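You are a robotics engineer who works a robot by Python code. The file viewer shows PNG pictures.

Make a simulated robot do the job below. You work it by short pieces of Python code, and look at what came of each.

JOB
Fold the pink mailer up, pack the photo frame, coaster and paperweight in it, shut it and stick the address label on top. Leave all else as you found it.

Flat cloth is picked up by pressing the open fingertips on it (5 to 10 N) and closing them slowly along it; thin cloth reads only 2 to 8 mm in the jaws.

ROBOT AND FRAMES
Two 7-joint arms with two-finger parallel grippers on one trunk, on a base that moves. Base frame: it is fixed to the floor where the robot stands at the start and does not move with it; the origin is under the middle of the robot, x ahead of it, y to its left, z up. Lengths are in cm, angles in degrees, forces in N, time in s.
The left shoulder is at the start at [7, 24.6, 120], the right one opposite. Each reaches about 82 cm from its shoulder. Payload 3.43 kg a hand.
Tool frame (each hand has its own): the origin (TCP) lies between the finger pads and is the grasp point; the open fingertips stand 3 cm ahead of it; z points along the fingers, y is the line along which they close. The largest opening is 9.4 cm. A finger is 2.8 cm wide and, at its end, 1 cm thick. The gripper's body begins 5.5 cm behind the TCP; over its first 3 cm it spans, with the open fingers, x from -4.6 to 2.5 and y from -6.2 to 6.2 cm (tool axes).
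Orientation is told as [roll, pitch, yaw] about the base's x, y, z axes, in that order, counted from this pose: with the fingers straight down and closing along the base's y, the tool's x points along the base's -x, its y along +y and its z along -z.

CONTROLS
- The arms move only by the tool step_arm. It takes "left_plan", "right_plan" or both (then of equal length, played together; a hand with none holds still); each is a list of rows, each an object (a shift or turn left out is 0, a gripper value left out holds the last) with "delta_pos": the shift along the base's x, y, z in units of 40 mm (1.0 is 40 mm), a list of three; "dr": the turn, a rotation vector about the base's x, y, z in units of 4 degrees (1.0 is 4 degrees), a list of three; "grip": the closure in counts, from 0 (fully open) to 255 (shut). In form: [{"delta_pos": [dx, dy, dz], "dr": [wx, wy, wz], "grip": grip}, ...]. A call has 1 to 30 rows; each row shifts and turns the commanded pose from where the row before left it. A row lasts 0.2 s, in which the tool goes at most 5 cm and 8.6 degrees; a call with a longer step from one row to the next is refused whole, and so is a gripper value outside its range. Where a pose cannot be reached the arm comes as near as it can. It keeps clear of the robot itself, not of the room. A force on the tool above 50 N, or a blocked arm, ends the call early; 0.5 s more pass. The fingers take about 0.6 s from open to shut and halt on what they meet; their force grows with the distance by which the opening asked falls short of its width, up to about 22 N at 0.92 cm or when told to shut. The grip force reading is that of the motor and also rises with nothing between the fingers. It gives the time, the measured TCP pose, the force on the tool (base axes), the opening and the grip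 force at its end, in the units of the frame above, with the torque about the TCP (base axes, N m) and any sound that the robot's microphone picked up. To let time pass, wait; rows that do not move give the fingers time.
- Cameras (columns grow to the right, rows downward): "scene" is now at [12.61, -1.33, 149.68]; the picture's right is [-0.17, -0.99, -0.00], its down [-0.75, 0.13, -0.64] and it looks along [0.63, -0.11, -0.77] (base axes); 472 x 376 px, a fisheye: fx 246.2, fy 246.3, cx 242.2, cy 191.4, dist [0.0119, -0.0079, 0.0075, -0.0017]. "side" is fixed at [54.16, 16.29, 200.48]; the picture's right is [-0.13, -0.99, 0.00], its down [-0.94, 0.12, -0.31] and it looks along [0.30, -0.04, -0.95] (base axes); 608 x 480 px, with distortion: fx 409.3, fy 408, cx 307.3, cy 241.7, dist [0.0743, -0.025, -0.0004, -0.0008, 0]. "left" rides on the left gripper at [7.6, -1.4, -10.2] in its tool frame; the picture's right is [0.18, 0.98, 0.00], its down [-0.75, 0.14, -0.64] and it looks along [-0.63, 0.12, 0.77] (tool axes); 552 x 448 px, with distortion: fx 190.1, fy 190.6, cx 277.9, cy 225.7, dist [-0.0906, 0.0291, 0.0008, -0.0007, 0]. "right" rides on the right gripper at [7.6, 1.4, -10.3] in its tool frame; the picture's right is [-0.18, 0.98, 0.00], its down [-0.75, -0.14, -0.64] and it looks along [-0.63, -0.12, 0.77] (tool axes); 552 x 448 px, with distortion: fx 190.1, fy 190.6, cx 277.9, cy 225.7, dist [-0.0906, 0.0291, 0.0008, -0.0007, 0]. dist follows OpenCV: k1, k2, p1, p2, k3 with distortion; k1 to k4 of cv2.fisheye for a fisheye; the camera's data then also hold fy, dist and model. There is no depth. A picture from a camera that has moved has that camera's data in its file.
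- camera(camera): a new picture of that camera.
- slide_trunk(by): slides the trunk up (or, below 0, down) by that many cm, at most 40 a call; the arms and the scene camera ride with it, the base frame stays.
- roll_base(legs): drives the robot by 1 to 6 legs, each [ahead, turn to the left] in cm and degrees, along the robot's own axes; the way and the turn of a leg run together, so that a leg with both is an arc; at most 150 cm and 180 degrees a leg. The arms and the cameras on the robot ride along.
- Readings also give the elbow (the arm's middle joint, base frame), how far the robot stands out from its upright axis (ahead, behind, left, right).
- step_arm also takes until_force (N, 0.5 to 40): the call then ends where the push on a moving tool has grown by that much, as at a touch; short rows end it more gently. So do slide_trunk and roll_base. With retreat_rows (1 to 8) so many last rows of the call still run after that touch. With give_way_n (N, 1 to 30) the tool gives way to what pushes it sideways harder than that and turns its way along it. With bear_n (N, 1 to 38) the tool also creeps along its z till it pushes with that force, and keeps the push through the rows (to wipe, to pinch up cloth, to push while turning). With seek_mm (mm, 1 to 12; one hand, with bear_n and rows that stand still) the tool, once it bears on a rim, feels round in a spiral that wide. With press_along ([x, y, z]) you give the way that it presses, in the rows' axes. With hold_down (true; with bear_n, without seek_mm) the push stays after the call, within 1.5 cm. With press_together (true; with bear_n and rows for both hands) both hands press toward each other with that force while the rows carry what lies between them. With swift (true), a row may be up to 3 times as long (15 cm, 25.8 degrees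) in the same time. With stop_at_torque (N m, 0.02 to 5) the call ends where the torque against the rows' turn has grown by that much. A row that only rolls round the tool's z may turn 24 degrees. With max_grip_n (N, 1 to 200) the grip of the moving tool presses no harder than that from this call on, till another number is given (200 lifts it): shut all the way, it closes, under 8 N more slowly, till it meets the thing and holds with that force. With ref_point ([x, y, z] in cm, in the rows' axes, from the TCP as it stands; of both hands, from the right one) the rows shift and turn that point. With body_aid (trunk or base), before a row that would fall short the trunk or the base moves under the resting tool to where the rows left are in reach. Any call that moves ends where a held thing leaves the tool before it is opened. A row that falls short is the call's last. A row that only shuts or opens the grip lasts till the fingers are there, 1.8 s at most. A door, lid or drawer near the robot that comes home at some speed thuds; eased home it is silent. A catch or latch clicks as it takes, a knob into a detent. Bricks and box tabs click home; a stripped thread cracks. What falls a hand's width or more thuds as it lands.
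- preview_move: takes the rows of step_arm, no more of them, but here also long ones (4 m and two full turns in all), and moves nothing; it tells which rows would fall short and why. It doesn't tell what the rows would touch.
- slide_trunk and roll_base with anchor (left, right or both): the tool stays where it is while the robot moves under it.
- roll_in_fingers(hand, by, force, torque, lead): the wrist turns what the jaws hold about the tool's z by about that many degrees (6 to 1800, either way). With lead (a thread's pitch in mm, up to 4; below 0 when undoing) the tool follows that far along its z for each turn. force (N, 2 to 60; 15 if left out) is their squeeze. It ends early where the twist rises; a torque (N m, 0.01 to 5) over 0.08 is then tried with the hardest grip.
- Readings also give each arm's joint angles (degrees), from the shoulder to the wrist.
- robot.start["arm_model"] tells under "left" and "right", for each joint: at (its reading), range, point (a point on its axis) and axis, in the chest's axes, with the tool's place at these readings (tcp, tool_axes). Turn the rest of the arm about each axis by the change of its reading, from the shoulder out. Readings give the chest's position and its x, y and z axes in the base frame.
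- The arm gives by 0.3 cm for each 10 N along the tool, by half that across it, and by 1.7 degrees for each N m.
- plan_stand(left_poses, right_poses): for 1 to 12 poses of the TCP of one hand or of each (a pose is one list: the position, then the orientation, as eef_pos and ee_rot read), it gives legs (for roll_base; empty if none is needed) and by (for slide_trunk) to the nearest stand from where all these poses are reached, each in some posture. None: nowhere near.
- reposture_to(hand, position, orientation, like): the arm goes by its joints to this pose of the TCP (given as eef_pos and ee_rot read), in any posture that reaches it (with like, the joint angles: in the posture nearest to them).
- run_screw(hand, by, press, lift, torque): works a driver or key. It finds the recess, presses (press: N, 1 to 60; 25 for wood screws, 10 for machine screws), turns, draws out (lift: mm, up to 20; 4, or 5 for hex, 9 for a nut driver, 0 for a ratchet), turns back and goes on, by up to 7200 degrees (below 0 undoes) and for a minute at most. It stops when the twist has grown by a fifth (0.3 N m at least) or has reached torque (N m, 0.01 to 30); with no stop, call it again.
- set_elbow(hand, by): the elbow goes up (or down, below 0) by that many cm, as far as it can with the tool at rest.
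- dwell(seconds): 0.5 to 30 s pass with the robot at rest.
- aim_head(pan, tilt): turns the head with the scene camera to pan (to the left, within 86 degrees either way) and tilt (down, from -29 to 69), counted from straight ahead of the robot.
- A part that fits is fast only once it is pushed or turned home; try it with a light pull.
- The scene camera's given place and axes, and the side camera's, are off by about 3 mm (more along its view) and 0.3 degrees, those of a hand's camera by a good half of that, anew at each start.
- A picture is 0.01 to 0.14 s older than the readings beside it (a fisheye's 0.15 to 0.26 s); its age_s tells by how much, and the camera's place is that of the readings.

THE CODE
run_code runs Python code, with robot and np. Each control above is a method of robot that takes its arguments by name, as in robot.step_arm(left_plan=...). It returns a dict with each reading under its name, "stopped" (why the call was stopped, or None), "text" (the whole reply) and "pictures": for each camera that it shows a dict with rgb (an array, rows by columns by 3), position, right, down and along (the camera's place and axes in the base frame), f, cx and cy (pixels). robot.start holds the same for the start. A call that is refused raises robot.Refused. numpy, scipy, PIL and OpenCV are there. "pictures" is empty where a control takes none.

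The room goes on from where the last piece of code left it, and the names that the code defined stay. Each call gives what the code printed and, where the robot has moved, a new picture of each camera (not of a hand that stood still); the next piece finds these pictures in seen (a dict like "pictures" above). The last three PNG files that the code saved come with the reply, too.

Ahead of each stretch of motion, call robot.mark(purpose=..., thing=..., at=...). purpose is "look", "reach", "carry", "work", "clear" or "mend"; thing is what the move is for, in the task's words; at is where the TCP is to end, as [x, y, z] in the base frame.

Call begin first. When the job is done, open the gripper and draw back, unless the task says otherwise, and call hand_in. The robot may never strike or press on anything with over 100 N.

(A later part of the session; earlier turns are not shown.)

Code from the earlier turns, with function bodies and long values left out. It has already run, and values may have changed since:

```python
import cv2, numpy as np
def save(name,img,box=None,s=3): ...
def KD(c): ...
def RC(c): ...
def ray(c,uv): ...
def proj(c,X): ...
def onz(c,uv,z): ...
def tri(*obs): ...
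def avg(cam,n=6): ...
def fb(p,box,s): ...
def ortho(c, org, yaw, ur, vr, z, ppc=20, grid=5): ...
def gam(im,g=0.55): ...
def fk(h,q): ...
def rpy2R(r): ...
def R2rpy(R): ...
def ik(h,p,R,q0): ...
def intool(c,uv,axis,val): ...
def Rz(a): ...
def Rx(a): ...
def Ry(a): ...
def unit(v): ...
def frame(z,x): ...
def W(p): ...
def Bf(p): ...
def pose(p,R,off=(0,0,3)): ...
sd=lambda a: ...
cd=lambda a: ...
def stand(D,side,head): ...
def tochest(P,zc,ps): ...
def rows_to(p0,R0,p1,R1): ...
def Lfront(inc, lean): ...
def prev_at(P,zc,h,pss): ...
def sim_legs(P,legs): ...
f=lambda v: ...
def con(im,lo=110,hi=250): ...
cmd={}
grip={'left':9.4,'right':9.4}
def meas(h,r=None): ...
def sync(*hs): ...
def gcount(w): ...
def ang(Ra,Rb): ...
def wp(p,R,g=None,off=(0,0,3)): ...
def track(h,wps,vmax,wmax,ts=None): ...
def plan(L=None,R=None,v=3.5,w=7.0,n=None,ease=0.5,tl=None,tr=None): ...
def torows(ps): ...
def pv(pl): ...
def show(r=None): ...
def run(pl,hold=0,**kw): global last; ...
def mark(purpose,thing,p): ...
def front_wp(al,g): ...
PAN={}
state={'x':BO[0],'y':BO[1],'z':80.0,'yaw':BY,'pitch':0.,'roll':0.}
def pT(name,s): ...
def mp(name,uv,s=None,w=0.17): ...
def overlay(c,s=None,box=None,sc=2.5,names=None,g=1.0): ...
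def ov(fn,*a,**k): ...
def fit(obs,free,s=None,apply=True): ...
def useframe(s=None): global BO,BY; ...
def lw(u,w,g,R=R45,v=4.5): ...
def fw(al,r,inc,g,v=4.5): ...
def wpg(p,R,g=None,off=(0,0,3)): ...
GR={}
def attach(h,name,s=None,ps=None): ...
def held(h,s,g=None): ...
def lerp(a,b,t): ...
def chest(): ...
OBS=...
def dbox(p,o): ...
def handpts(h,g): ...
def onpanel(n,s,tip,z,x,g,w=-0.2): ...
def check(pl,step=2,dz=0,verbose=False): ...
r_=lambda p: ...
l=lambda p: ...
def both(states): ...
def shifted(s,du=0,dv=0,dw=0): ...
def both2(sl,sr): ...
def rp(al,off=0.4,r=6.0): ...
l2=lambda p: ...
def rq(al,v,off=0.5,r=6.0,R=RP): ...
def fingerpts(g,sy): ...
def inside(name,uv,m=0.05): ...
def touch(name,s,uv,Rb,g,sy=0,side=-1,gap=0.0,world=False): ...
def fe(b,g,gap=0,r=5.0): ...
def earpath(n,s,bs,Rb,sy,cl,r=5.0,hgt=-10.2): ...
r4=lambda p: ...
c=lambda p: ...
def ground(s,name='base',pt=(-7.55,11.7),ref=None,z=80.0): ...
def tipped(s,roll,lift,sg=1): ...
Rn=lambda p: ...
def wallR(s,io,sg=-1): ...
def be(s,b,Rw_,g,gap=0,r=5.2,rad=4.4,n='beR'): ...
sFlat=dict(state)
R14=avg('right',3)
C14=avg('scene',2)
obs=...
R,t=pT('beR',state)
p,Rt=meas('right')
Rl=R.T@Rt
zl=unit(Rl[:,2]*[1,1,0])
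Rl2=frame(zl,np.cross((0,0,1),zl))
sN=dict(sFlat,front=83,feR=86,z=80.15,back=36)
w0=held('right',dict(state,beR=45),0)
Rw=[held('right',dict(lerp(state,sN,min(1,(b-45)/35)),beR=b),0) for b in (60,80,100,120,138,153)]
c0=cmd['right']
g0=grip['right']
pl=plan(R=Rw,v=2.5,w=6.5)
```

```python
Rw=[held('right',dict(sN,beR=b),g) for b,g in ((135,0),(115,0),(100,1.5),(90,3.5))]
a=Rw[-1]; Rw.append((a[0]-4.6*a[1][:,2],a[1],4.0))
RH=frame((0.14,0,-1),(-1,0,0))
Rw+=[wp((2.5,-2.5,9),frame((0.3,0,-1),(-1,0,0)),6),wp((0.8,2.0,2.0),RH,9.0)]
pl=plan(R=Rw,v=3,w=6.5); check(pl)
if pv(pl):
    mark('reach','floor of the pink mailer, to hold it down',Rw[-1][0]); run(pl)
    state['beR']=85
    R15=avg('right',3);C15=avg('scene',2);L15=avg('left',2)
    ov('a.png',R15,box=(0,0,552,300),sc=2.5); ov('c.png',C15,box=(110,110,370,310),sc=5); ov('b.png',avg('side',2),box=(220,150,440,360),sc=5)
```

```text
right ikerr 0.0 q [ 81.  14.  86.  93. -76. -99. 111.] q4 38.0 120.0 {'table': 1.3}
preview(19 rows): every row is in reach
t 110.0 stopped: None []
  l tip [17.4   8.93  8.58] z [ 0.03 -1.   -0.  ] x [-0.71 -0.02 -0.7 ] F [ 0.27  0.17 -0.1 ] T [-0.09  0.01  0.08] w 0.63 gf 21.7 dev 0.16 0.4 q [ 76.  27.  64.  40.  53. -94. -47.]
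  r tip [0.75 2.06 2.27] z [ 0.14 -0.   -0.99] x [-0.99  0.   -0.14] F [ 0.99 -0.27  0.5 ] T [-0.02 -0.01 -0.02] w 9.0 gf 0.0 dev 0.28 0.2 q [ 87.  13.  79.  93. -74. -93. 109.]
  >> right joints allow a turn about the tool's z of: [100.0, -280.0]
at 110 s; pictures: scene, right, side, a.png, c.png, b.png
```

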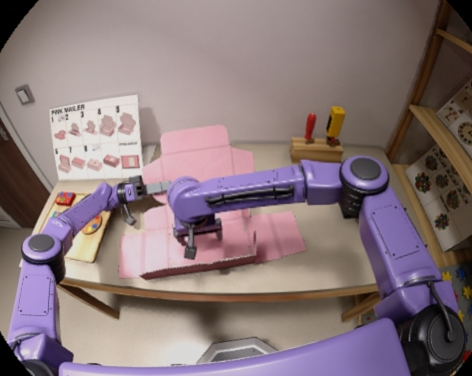

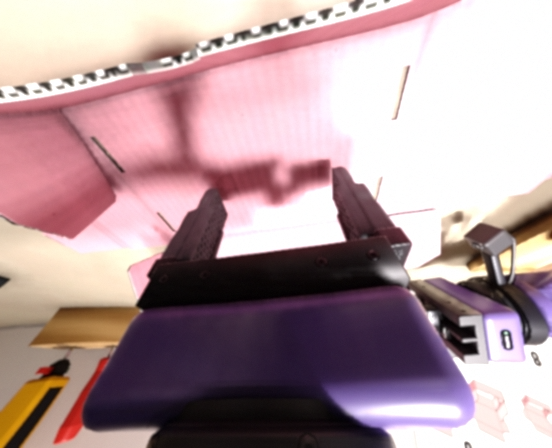

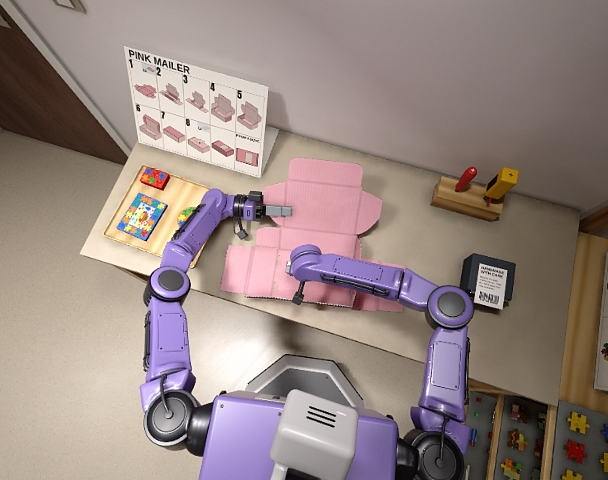

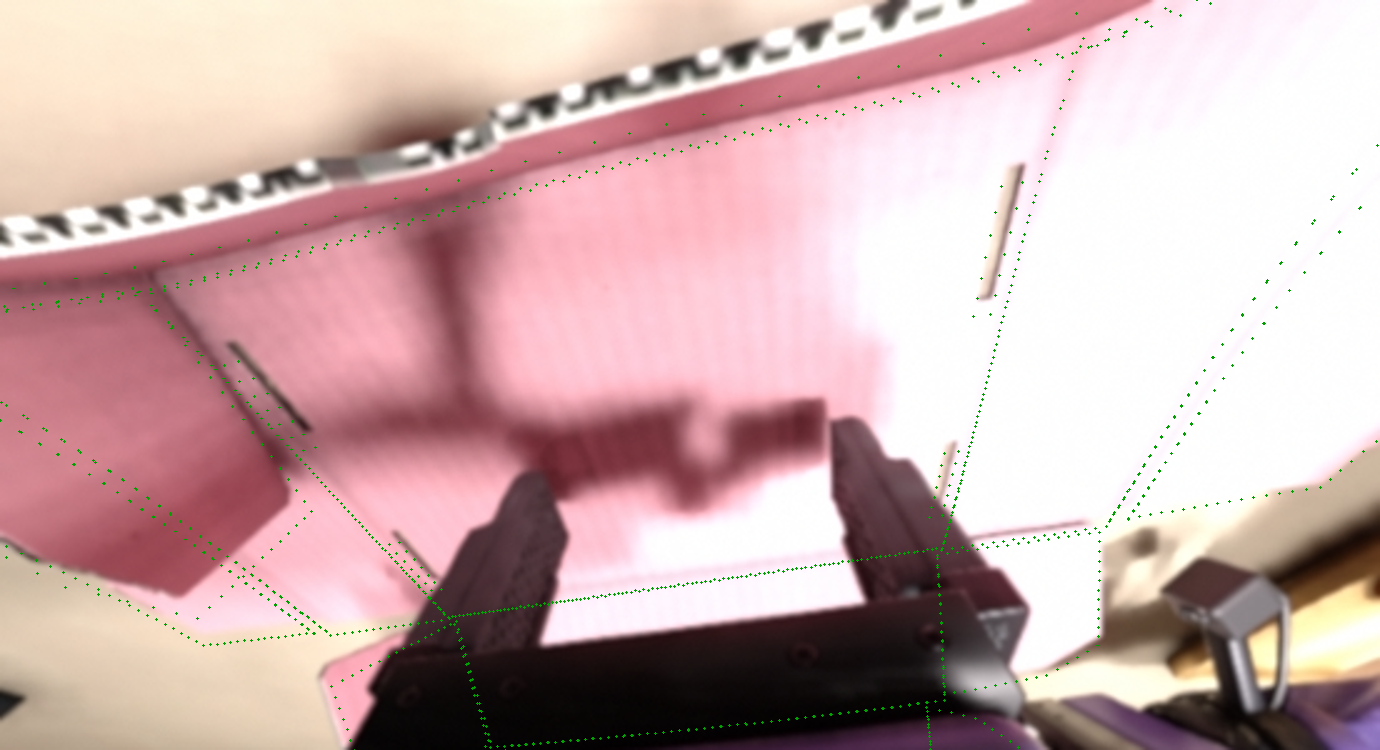

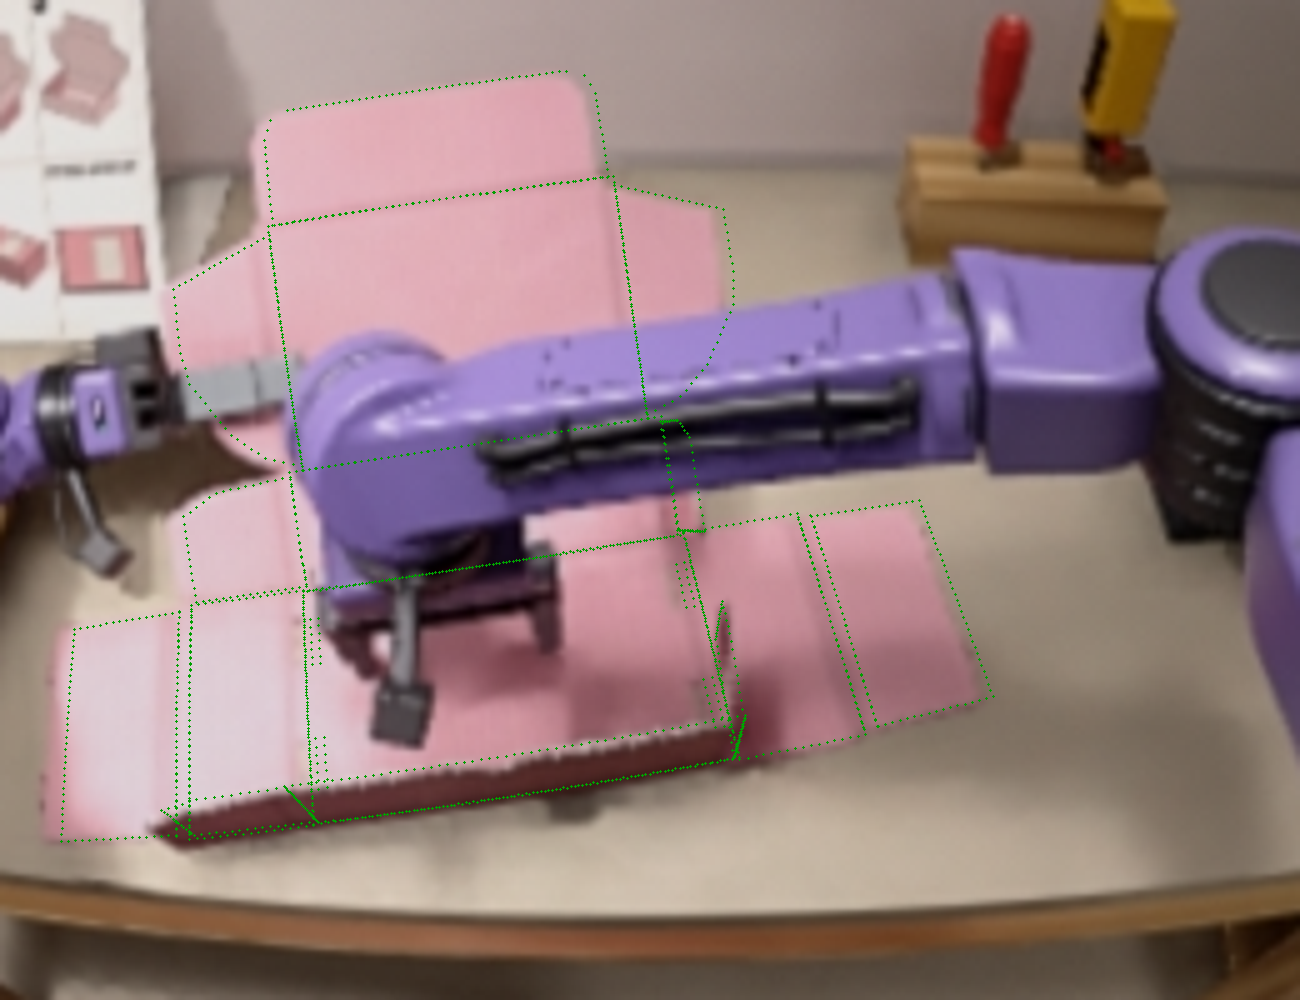

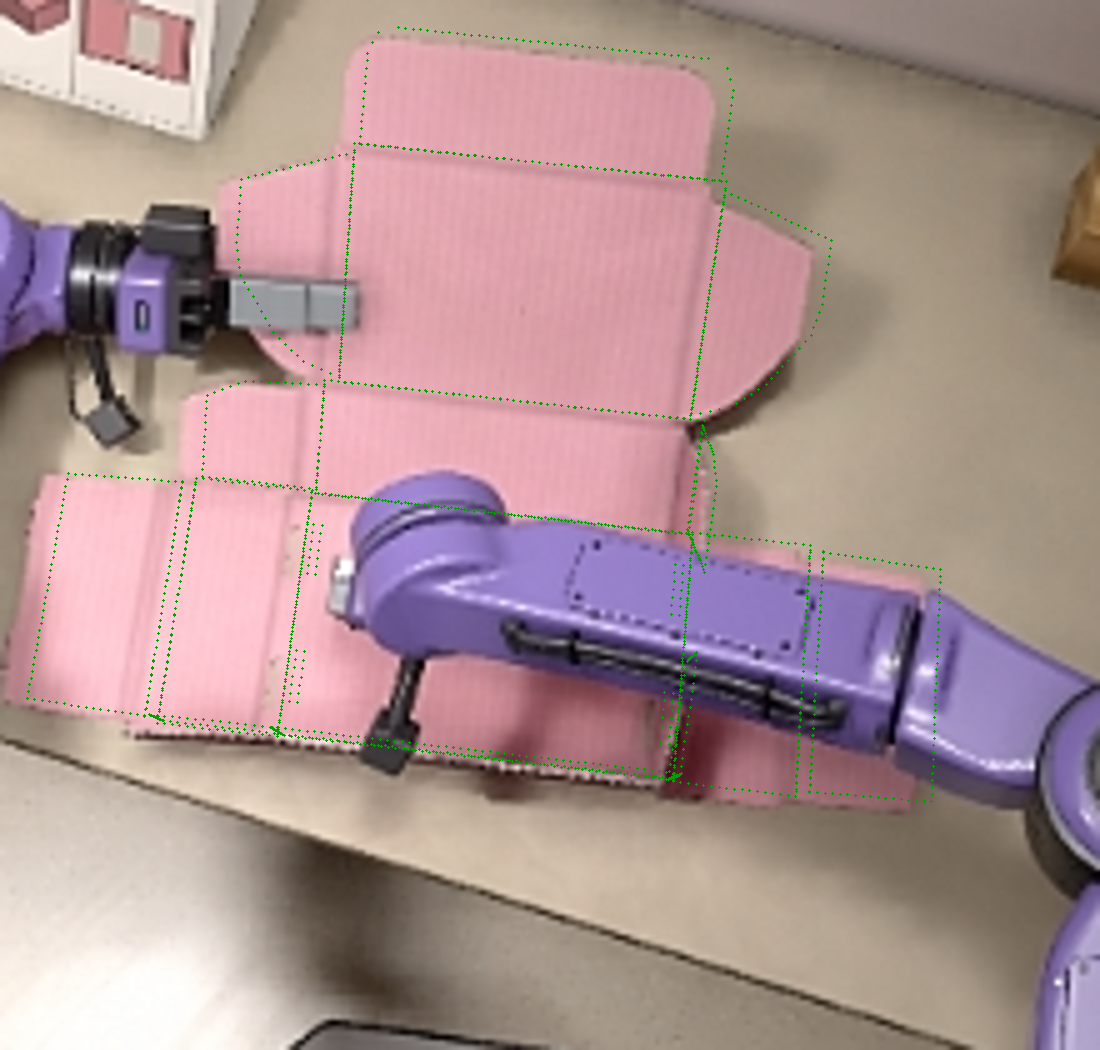

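```python
S16=avg('scene',6); D16=avg('side',6); L16=avg('left',4); R16=avg('right',4)
print(PAN)
print(OBS)
save('a.png',S16['rgb'],None,2.5); save('b.png',D16['rgb'],None,2); save('c.png',R16['rgb'],None,2.2)
```

```text
{'base': (None, None, None, [(-7.55, -11.7), (7.55, -11.7), (7.55, 11.7), (-7.55, 11.7)]), 'front': ('base', (-7.55, 0), (0, 1, 0), [(-7.55, -11.45), (-14.75, -11.45), (-14.75, 11.45), (-7.55, 11.45)]), 'back': ('base', (7.55, 0), (0, -1, 0), [(7.55, -11.45), (14.85, -11.45), (14.85, 11.45), (7.55, 11.45)]), 'lid': ('back', (14.85, 0), (0, -1, 0), [(14.85, -10.6), (29.75, -10.6), (29.75, 10.6), (14.85, 10.6)]), 'tuck': ('lid', (29.75, 0), (0, -1, 0), [(29.75, -10.3), (35, -10.2), (36.2, -9.7), (36.6, -8.6), (36.6, 8.6), (36.2, 9.7), (35, 10.2), (29.75, 10.3)]), 'feL': ('front', (0, 11.45), (1, 0, 0), [(-7.85, 11.45), (-7.85, 18.5), (-13.1, 18.5), (-14.25, 16.2), (-14.55, 11.45)]), 'beL': ('back', (0, 11.45), (1, 0, 0), [(7.85, 11.45), (7.85, 18.5), (13.1, 18.5), (14.25, 16.2), (14.55, 11.45)]), 'outL': ('base', (0, 11.7), (1, 0, 0), [(-7.65, 11.7), (-7.65, 18.85), (7.65, 18.85), (7.65, 11.7)]), 'topL': ('outL', (0, 18.85), (1, 0, 0), [(-7.35, 18.85), (-7.35, 19.65), (7.35, 19.65), (7.35, 18.85)]), 'inL': ('topL', (0, 19.65), (1, 0, 0), [(-7.3, 19.65), (-7.05, 26.7), (7.05, 26.7), (7.3, 19.65)]), 'dustL': ('lid', (0, 10.6), (1, 0, 0), [(15.1, 10.6), (15.9, 12.8), (17.6, 14.7), (21, 16.8), (23, 17.1), (26.9, 17.0), (29.2, 10.6)]), 'feR': ('front', (0, -11.45), (-1, 0, 0), [(-7.85, -11.45), (-7.85, -18.5), (-13.1, -18.5), (-14.25, -16.2), (-14.55, -11.45)]), 'beR': ('back', (0, -11.45), (-1, 0, 0), [(7.85, -11.45), (7.85, -18.5), (13.1, -18.5), (14.25, -16.2), (14.55, -11.45)]), 'outR': ('base', (0, -11.7), (-1, 0, 0), [(-7.65, -11.7), (-7.65, -18.85), (7.65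, -18.85), (7.65, -11.7)]), 'topR': ('outR', (0, -18.85), (-1, 0, 0), [(-7.35, -18.85), (-7.35, -19.65), (7.35, -19.65), (7.35, -18.85)]), 'inR': ('topR', (0, -19.65), (-1, 0, 0), [(-7.3, -19.65), (-7.05, -26.7), (7.05, -26.7), (7.3, -19.65)]), 'dustR': ('lid', (0, -10.6), (-1, 0, 0), [(15.1, -10.6), (15.9, -12.8), (17.6, -14.7), (21, -16.8), (23, -17.1), (26.9, -17.0), (29.2, -10.6)])}
{'disp': (array([ 73.6, -39.2,  84. ]), -21, array([5.5, 6.5, 4. ])), 'block': (array([ 98.8, -39.3,  83.8]), -22, array([ 3.5, 10. ,  3.8])), 'red': (array([100.9, -34.7,  93. ]), 0, array([1.5, 1.5, 7. ])), 'yel': (array([ 96.7, -42.3,  95. ]), -22, array([2.2, 2.2, 8. ])), 'card': (array([126,  43,  95]), -23.5, array([ 3, 22, 15])), 'tray': (array([106.8,  53.8,  80.6]), -23.5, array([13. , 15. ,  0.8])), 'coaster': (array([103.5,  45.8,  81. ]), 0, array([4, 4, 1])), 'pw': (array([118.5,  56. ,  82. ]), -23.5, array([2.8, 3.8, 2. ]))}
at 110 s; pictures: a.png, b.png, c.png
```

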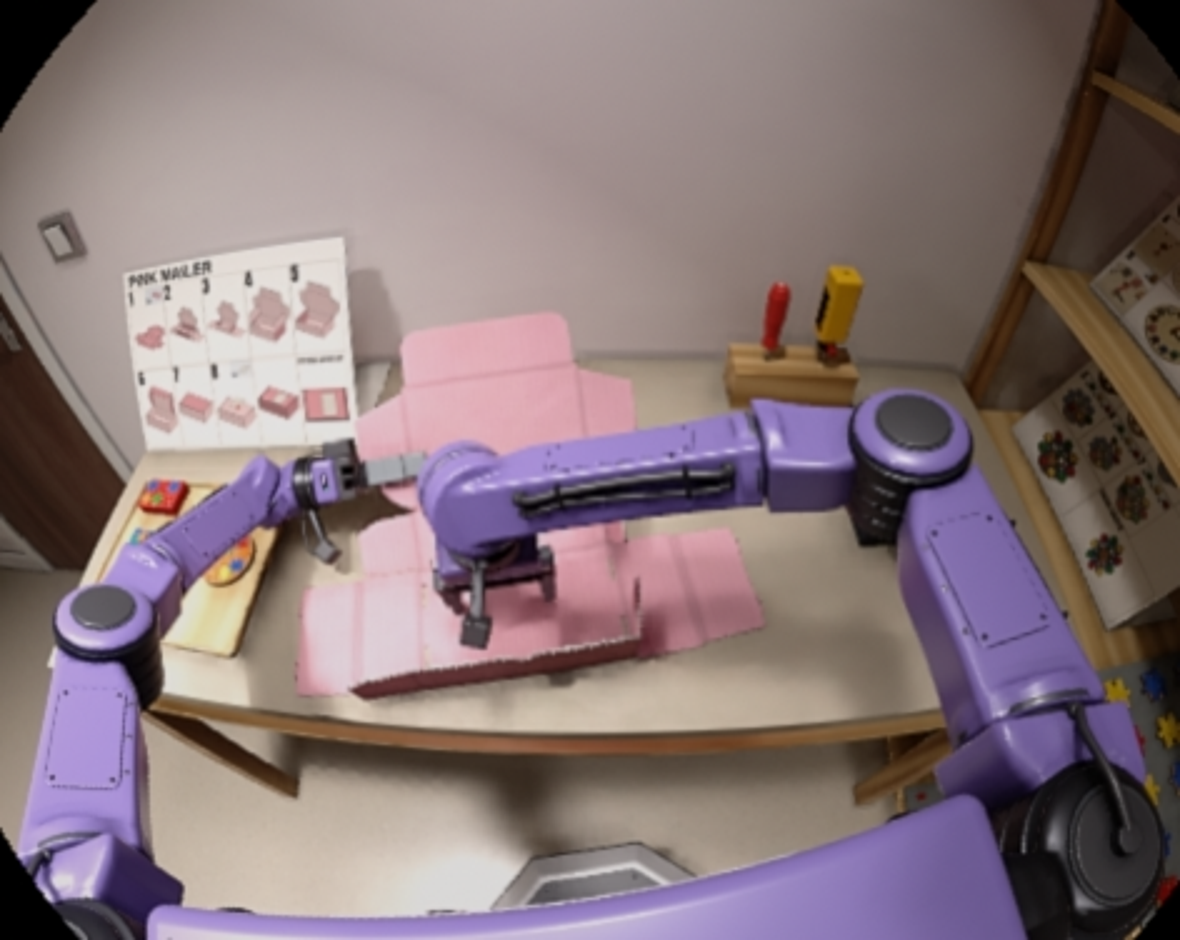

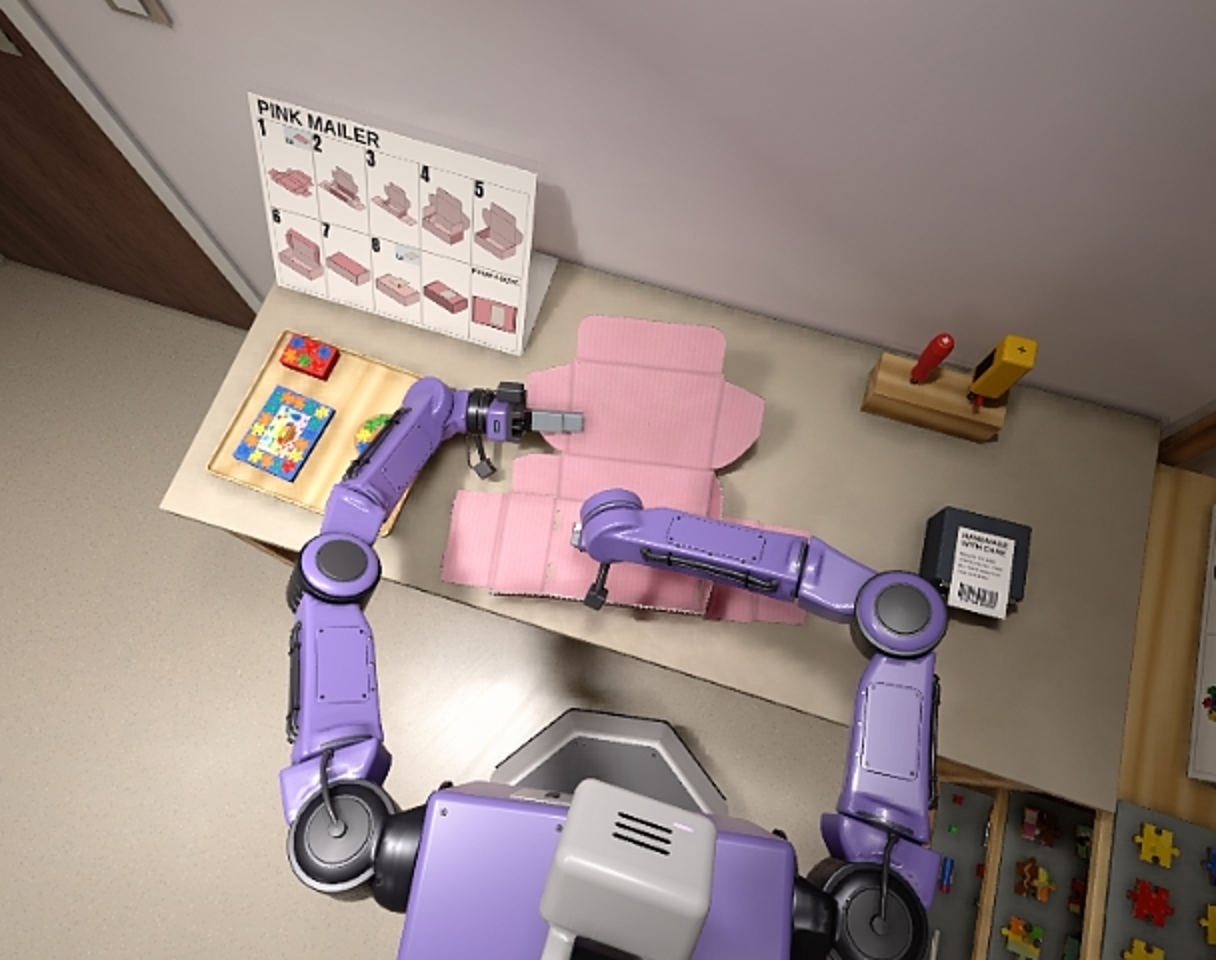

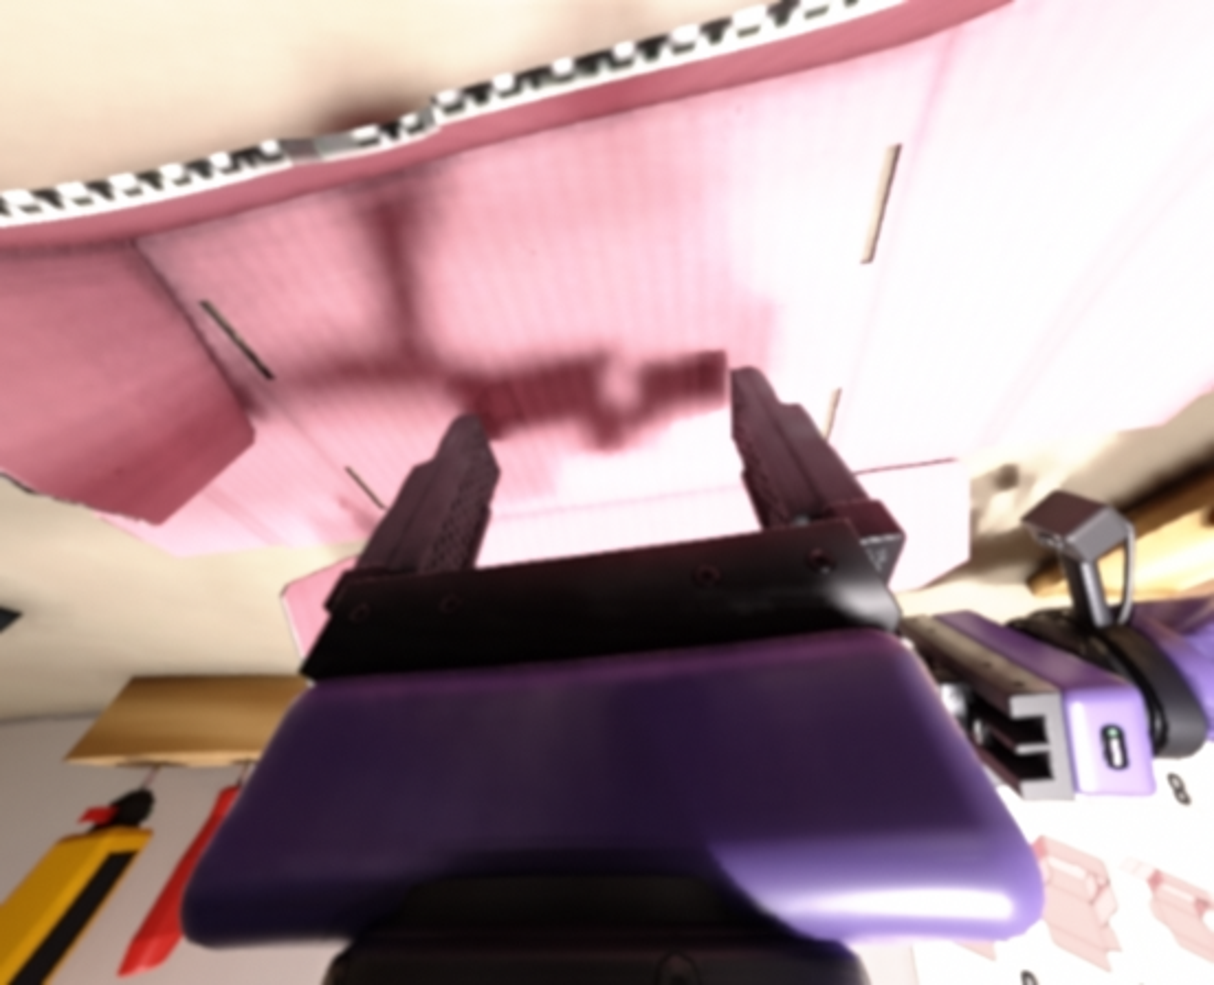

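```python
def P22(x,y): return ((x+.5)/2.2-.5,(y+.5)/2.2-.5)
obs=[(R16,'base',(-5.5,11.1),P22(895,145)),(R16,'base',(-2.4,11.1),P22(867,263)),(R16,'base',(-5.5,-11.1),P22(204,302)),(R16,'base',(-2.4,-11.1),P22(271,378)),(R16,'base',(2.4,11.1),P22(837,390)),(R16,'base',(2.4,-11.1),P22(349,468)),
(R16,'feR',(-7.85,-18.5),P22(253,434)),(R16,'feR',(-13.1,-18.5),P22(158,524)),(R16,'beR',(13.1,-18.5),P22(282,597)),(R16,'beL',(7.85,18.5),P22(958,459))]
s=fit(obs,['x','y','yaw','front','feR','beR','back'],apply=False)
ov('a.png',R16,s,sc=2.2); ov('b.png',L16,s,sc=2.2); ov('c.png',D16,s,box=(200,140,430,330),sc=5)
```

```text
{'x': np.float64(80.79), 'y': np.float64(9.96), 'yaw': np.float64(-14.36), 'front': np.float64(88.12), 'feR': np.float64(77.68), 'beR': np.float64(101.67), 'back': np.float64(77.18)} res [1.8 1.8 6.3 4.8 1.4 4.6 0.7 3.  0.  6.4]
at 110 s; pictures: a.png, b.png, c.png
```

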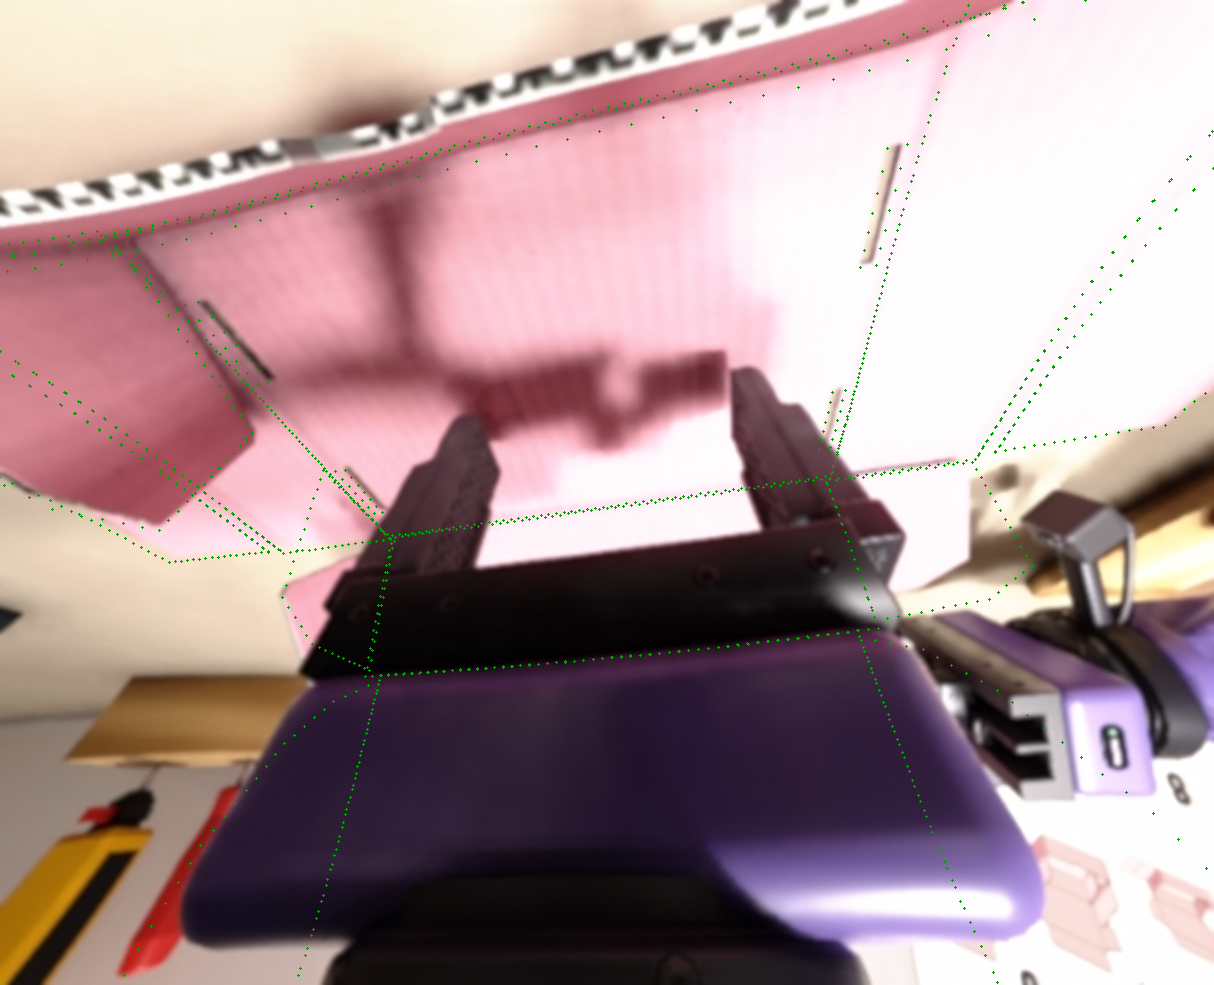

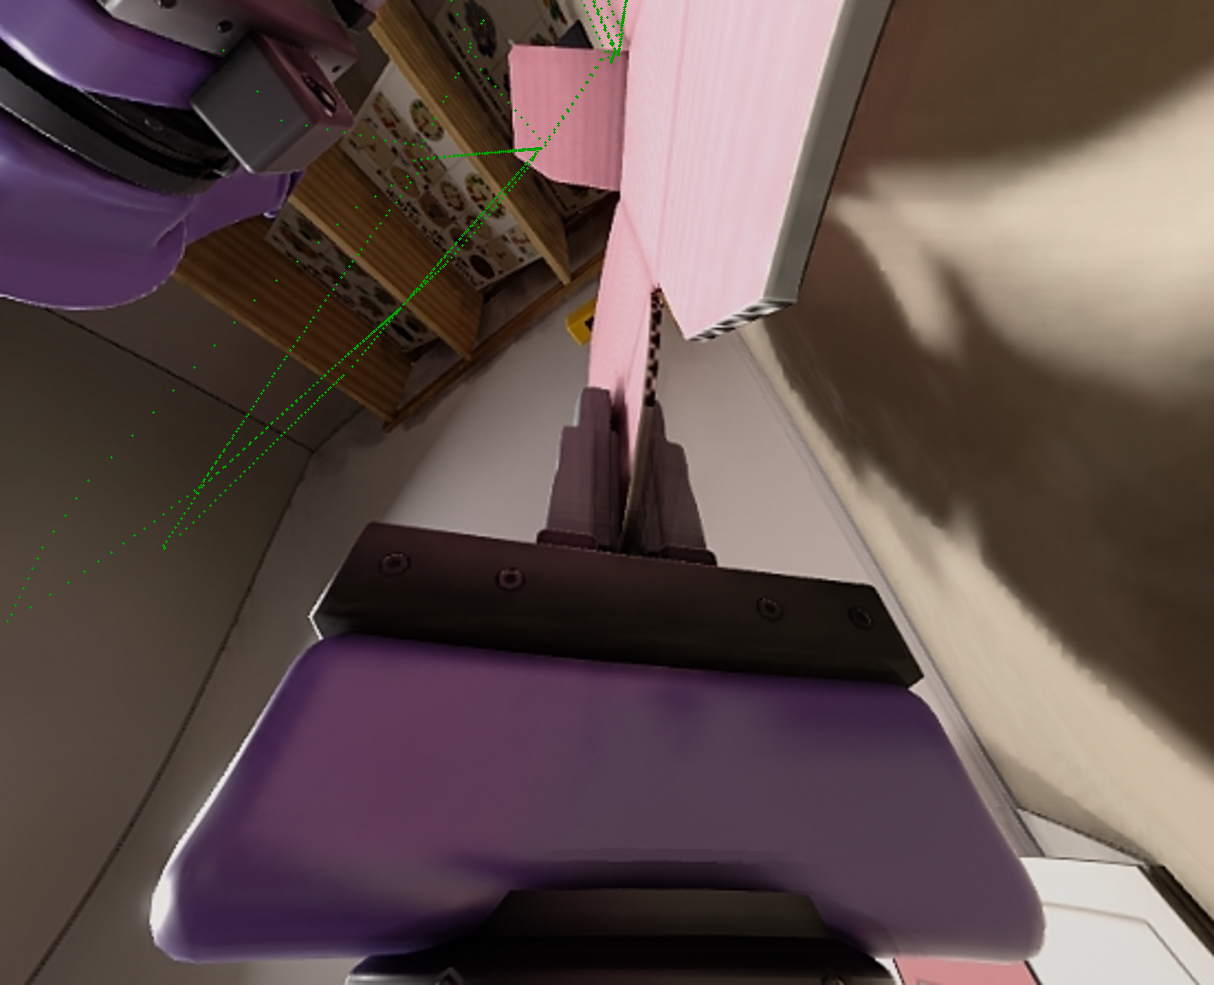

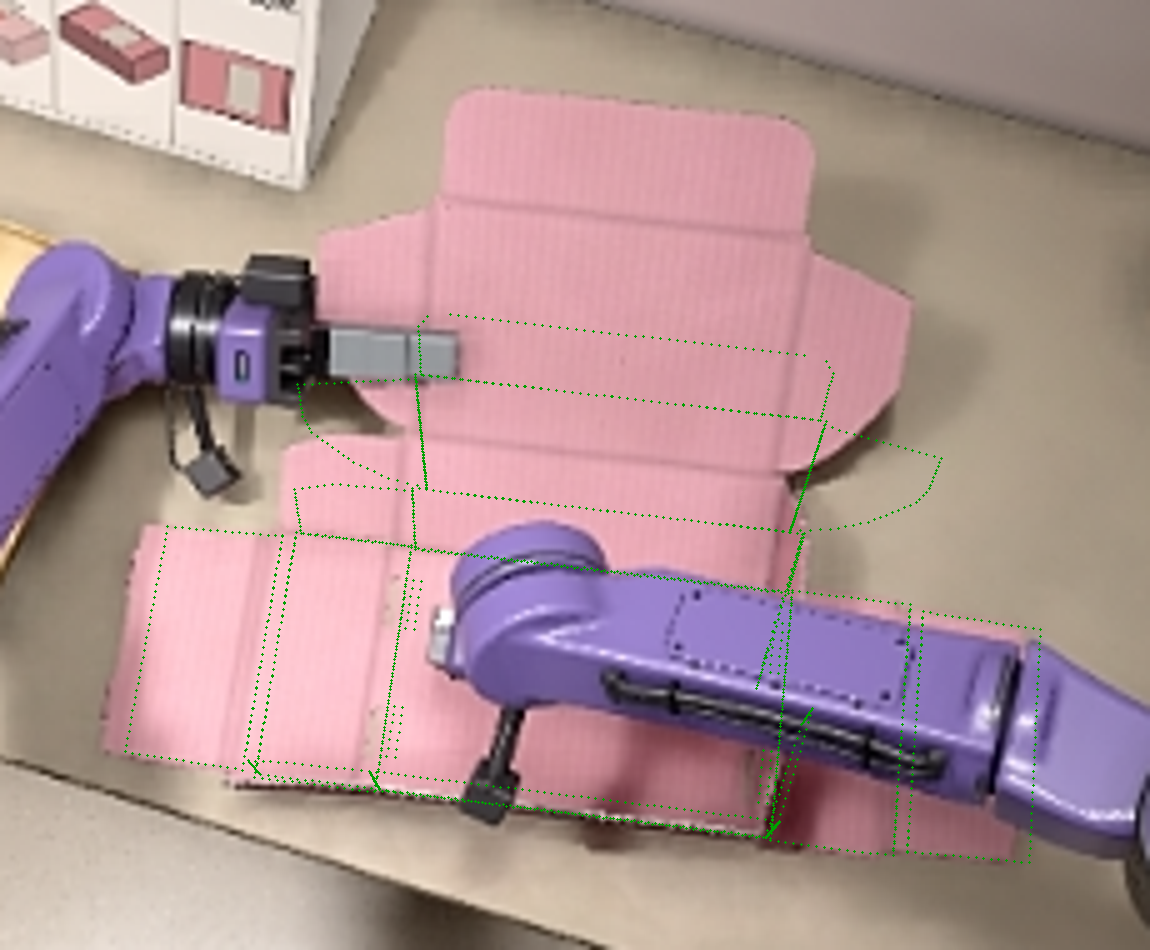

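```python
obs=[(R16,'base',(-5.5,11.1),P22(895,145)),(R16,'base',(-2.4,11.1),P22(867,263)),(R16,'base',(-5.5,-11.1),P22(204,302)),(R16,'base',(-2.4,-11.1),P22(271,378)),(R16,'base',(2.4,11.1),P22(837,390)),(R16,'base',(2.4,-11.1),P22(349,468)),
(R16,'feR',(-7.85,-18.5),P22(253,434)),(R16,'feR',(-13.1,-18.5),P22(158,524)),(R16,'beR',(7.85,-18.5),P22(282,597)),(R16,'beL',(7.85,18.5),P22(958,459)),
(L16,'beR',(7.85,-18.5),P22(512,43)),(L16,'beR',(13.1,-18.5),P22(516,152)),(L16,'beR',(14.55,-11.45),P22(620,192)),(L16,'beL',(13.1,18.5),P22(795,300)),(L16,'beL',(14.25,16.2),P22(692,340)),(L16,'dustL',(15.1,10.6),P22(655,287))]
s=fit(obs,['x','y','yaw','front','feR','beR','back'],apply=False)
s2=fit(obs,['x','y','z','roll','pitch','yaw','front','feR','beR','back'],apply=False)
ov('a.png',R16,s,sc=2.2); ov('b.png',L16,s,sc=2.2)
for nm,pp in (('slotL',[(895,145),(867,263),(837,390)]),('slotR',[(204,302),(271,378),(349,468)])):
    print(nm,[ ((onz(R16,P22(*p),80.17)-np.array([s['x'],s['y'],80]))@Rz(s['yaw'])).round(2) for p in pp])
```

```text
{'x': np.float64(81.14), 'y': np.float64(10.18), 'yaw': np.float64(-15.18), 'front': np.float64(88.24), 'feR': np.float64(74.71), 'beR': np.float64(79.56), 'back': np.float64(34.38)} res [10.1  8.2  1.6  2.9  5.2  2.2  0.7  3.   2.9  7.1  4.8  1.2  4.4  2.2  7.9  1.9]
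{'x': np.float64(81.22), 'y': np.float64(10.11), 'z': np.float64(79.85), 'roll': np.float64(-0.18), 'pitch': np.float64(-1.95), 'yaw': np.float64(-15.12), 'front': np.float64(87.31), 'feR': np.float64(74.82), 'beR': np.float64(79.35), 'back': np.float64(33.4)} res [8.6 6.2 4.4 3.3 3.5 1.3 1.3 0.7 2.4 6.3 4.4 1.1 3.8 1.4 7.9 1.5]
slotL [array([[-5.93, 10.68,  0.17]]), array([[-2.88, 10.73,  0.17]]), array([[ 2.03, 10.78,  0.17]])]
slotR [array([[ -5.56, -11.13,   0.17]]), array([[ -2.58, -11.07,   0.17]]), array([[  2.34, -10.96,   0.17]])]
at 110 s; pictures: a.png, b.png
```

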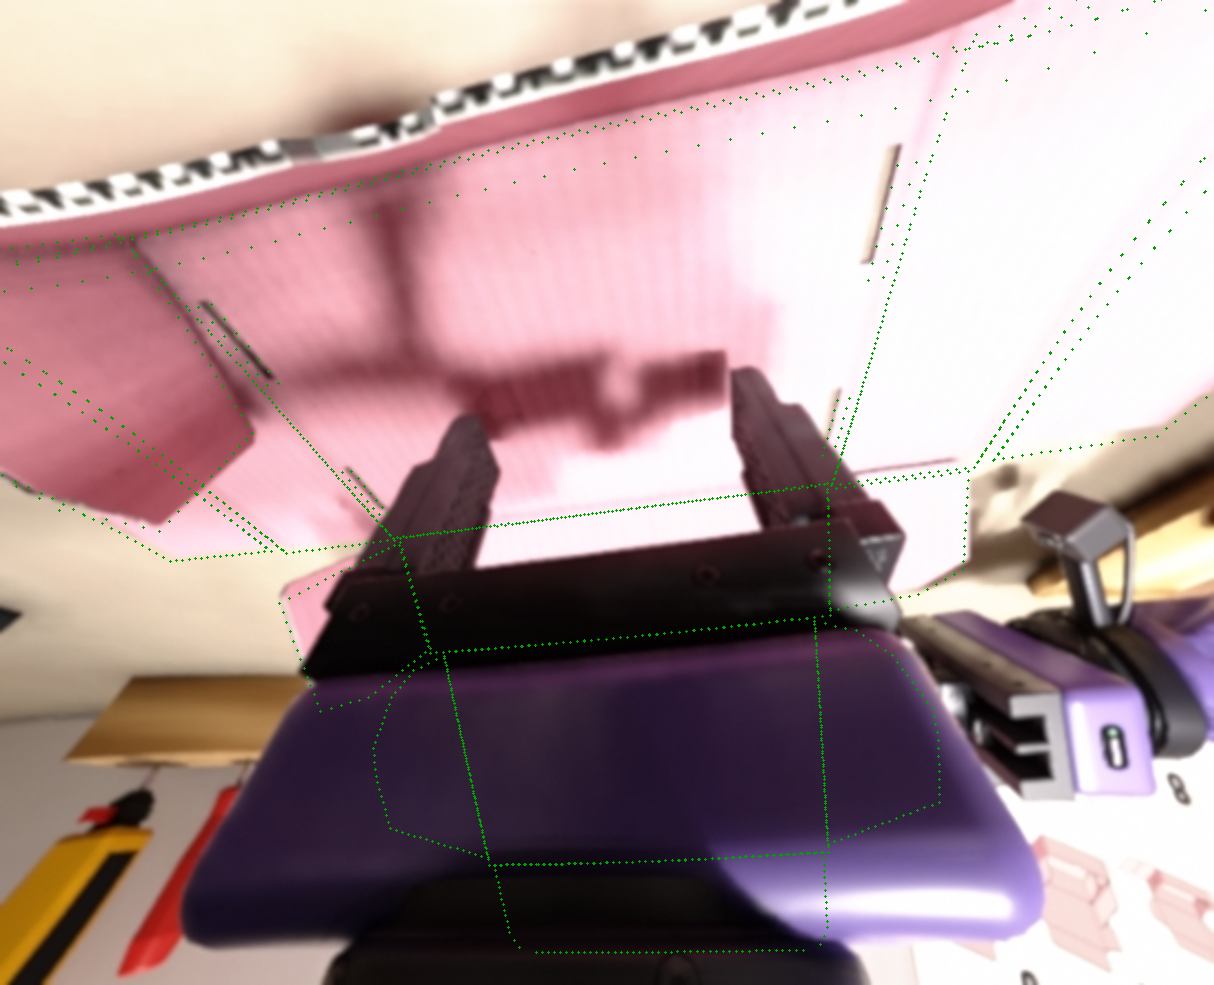

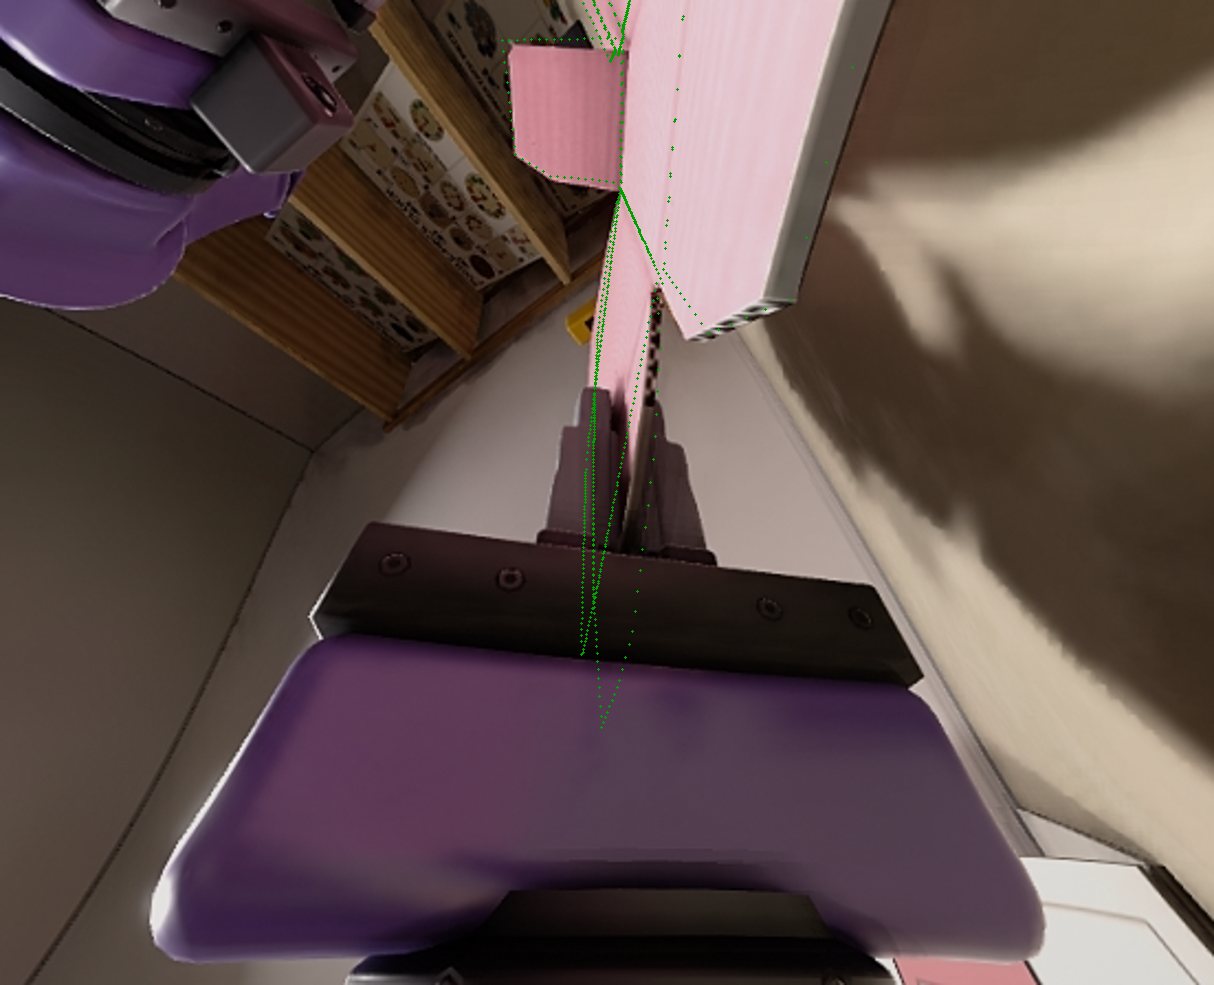

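```python
s=fit(obs[:6],['x','y','yaw'],apply=False)
s=fit(obs[6:8],['front','feR'],s,apply=False)
s=fit(obs[8:],['back','beR'],s,apply=False)
save('a.png',D16['rgb'],(330,255,400,320),14); save('b.png',S16['rgb'],(220,195,310,285),11)
ov('c.png',S16,dict(s,front=83,feR=85),box=(220,195,310,285),sc=11)
```

```text
{'x': np.float64(80.86), 'y': np.float64(10.0), 'yaw': np.float64(-14.05)} res [2.4 2.2 5.1 4.3 2.2 3.7]
{'front': np.float64(88.66), 'feR': np.float64(75.71)} res [0.9 3.7]
{'back': np.float64(33.01), 'beR': np.float64(81.16)} res [ 4.5  6.3  4.5  2.7  4.7 33.5 19.1  8.6]
at 110 s; pictures: a.png, b.png, c.png
```

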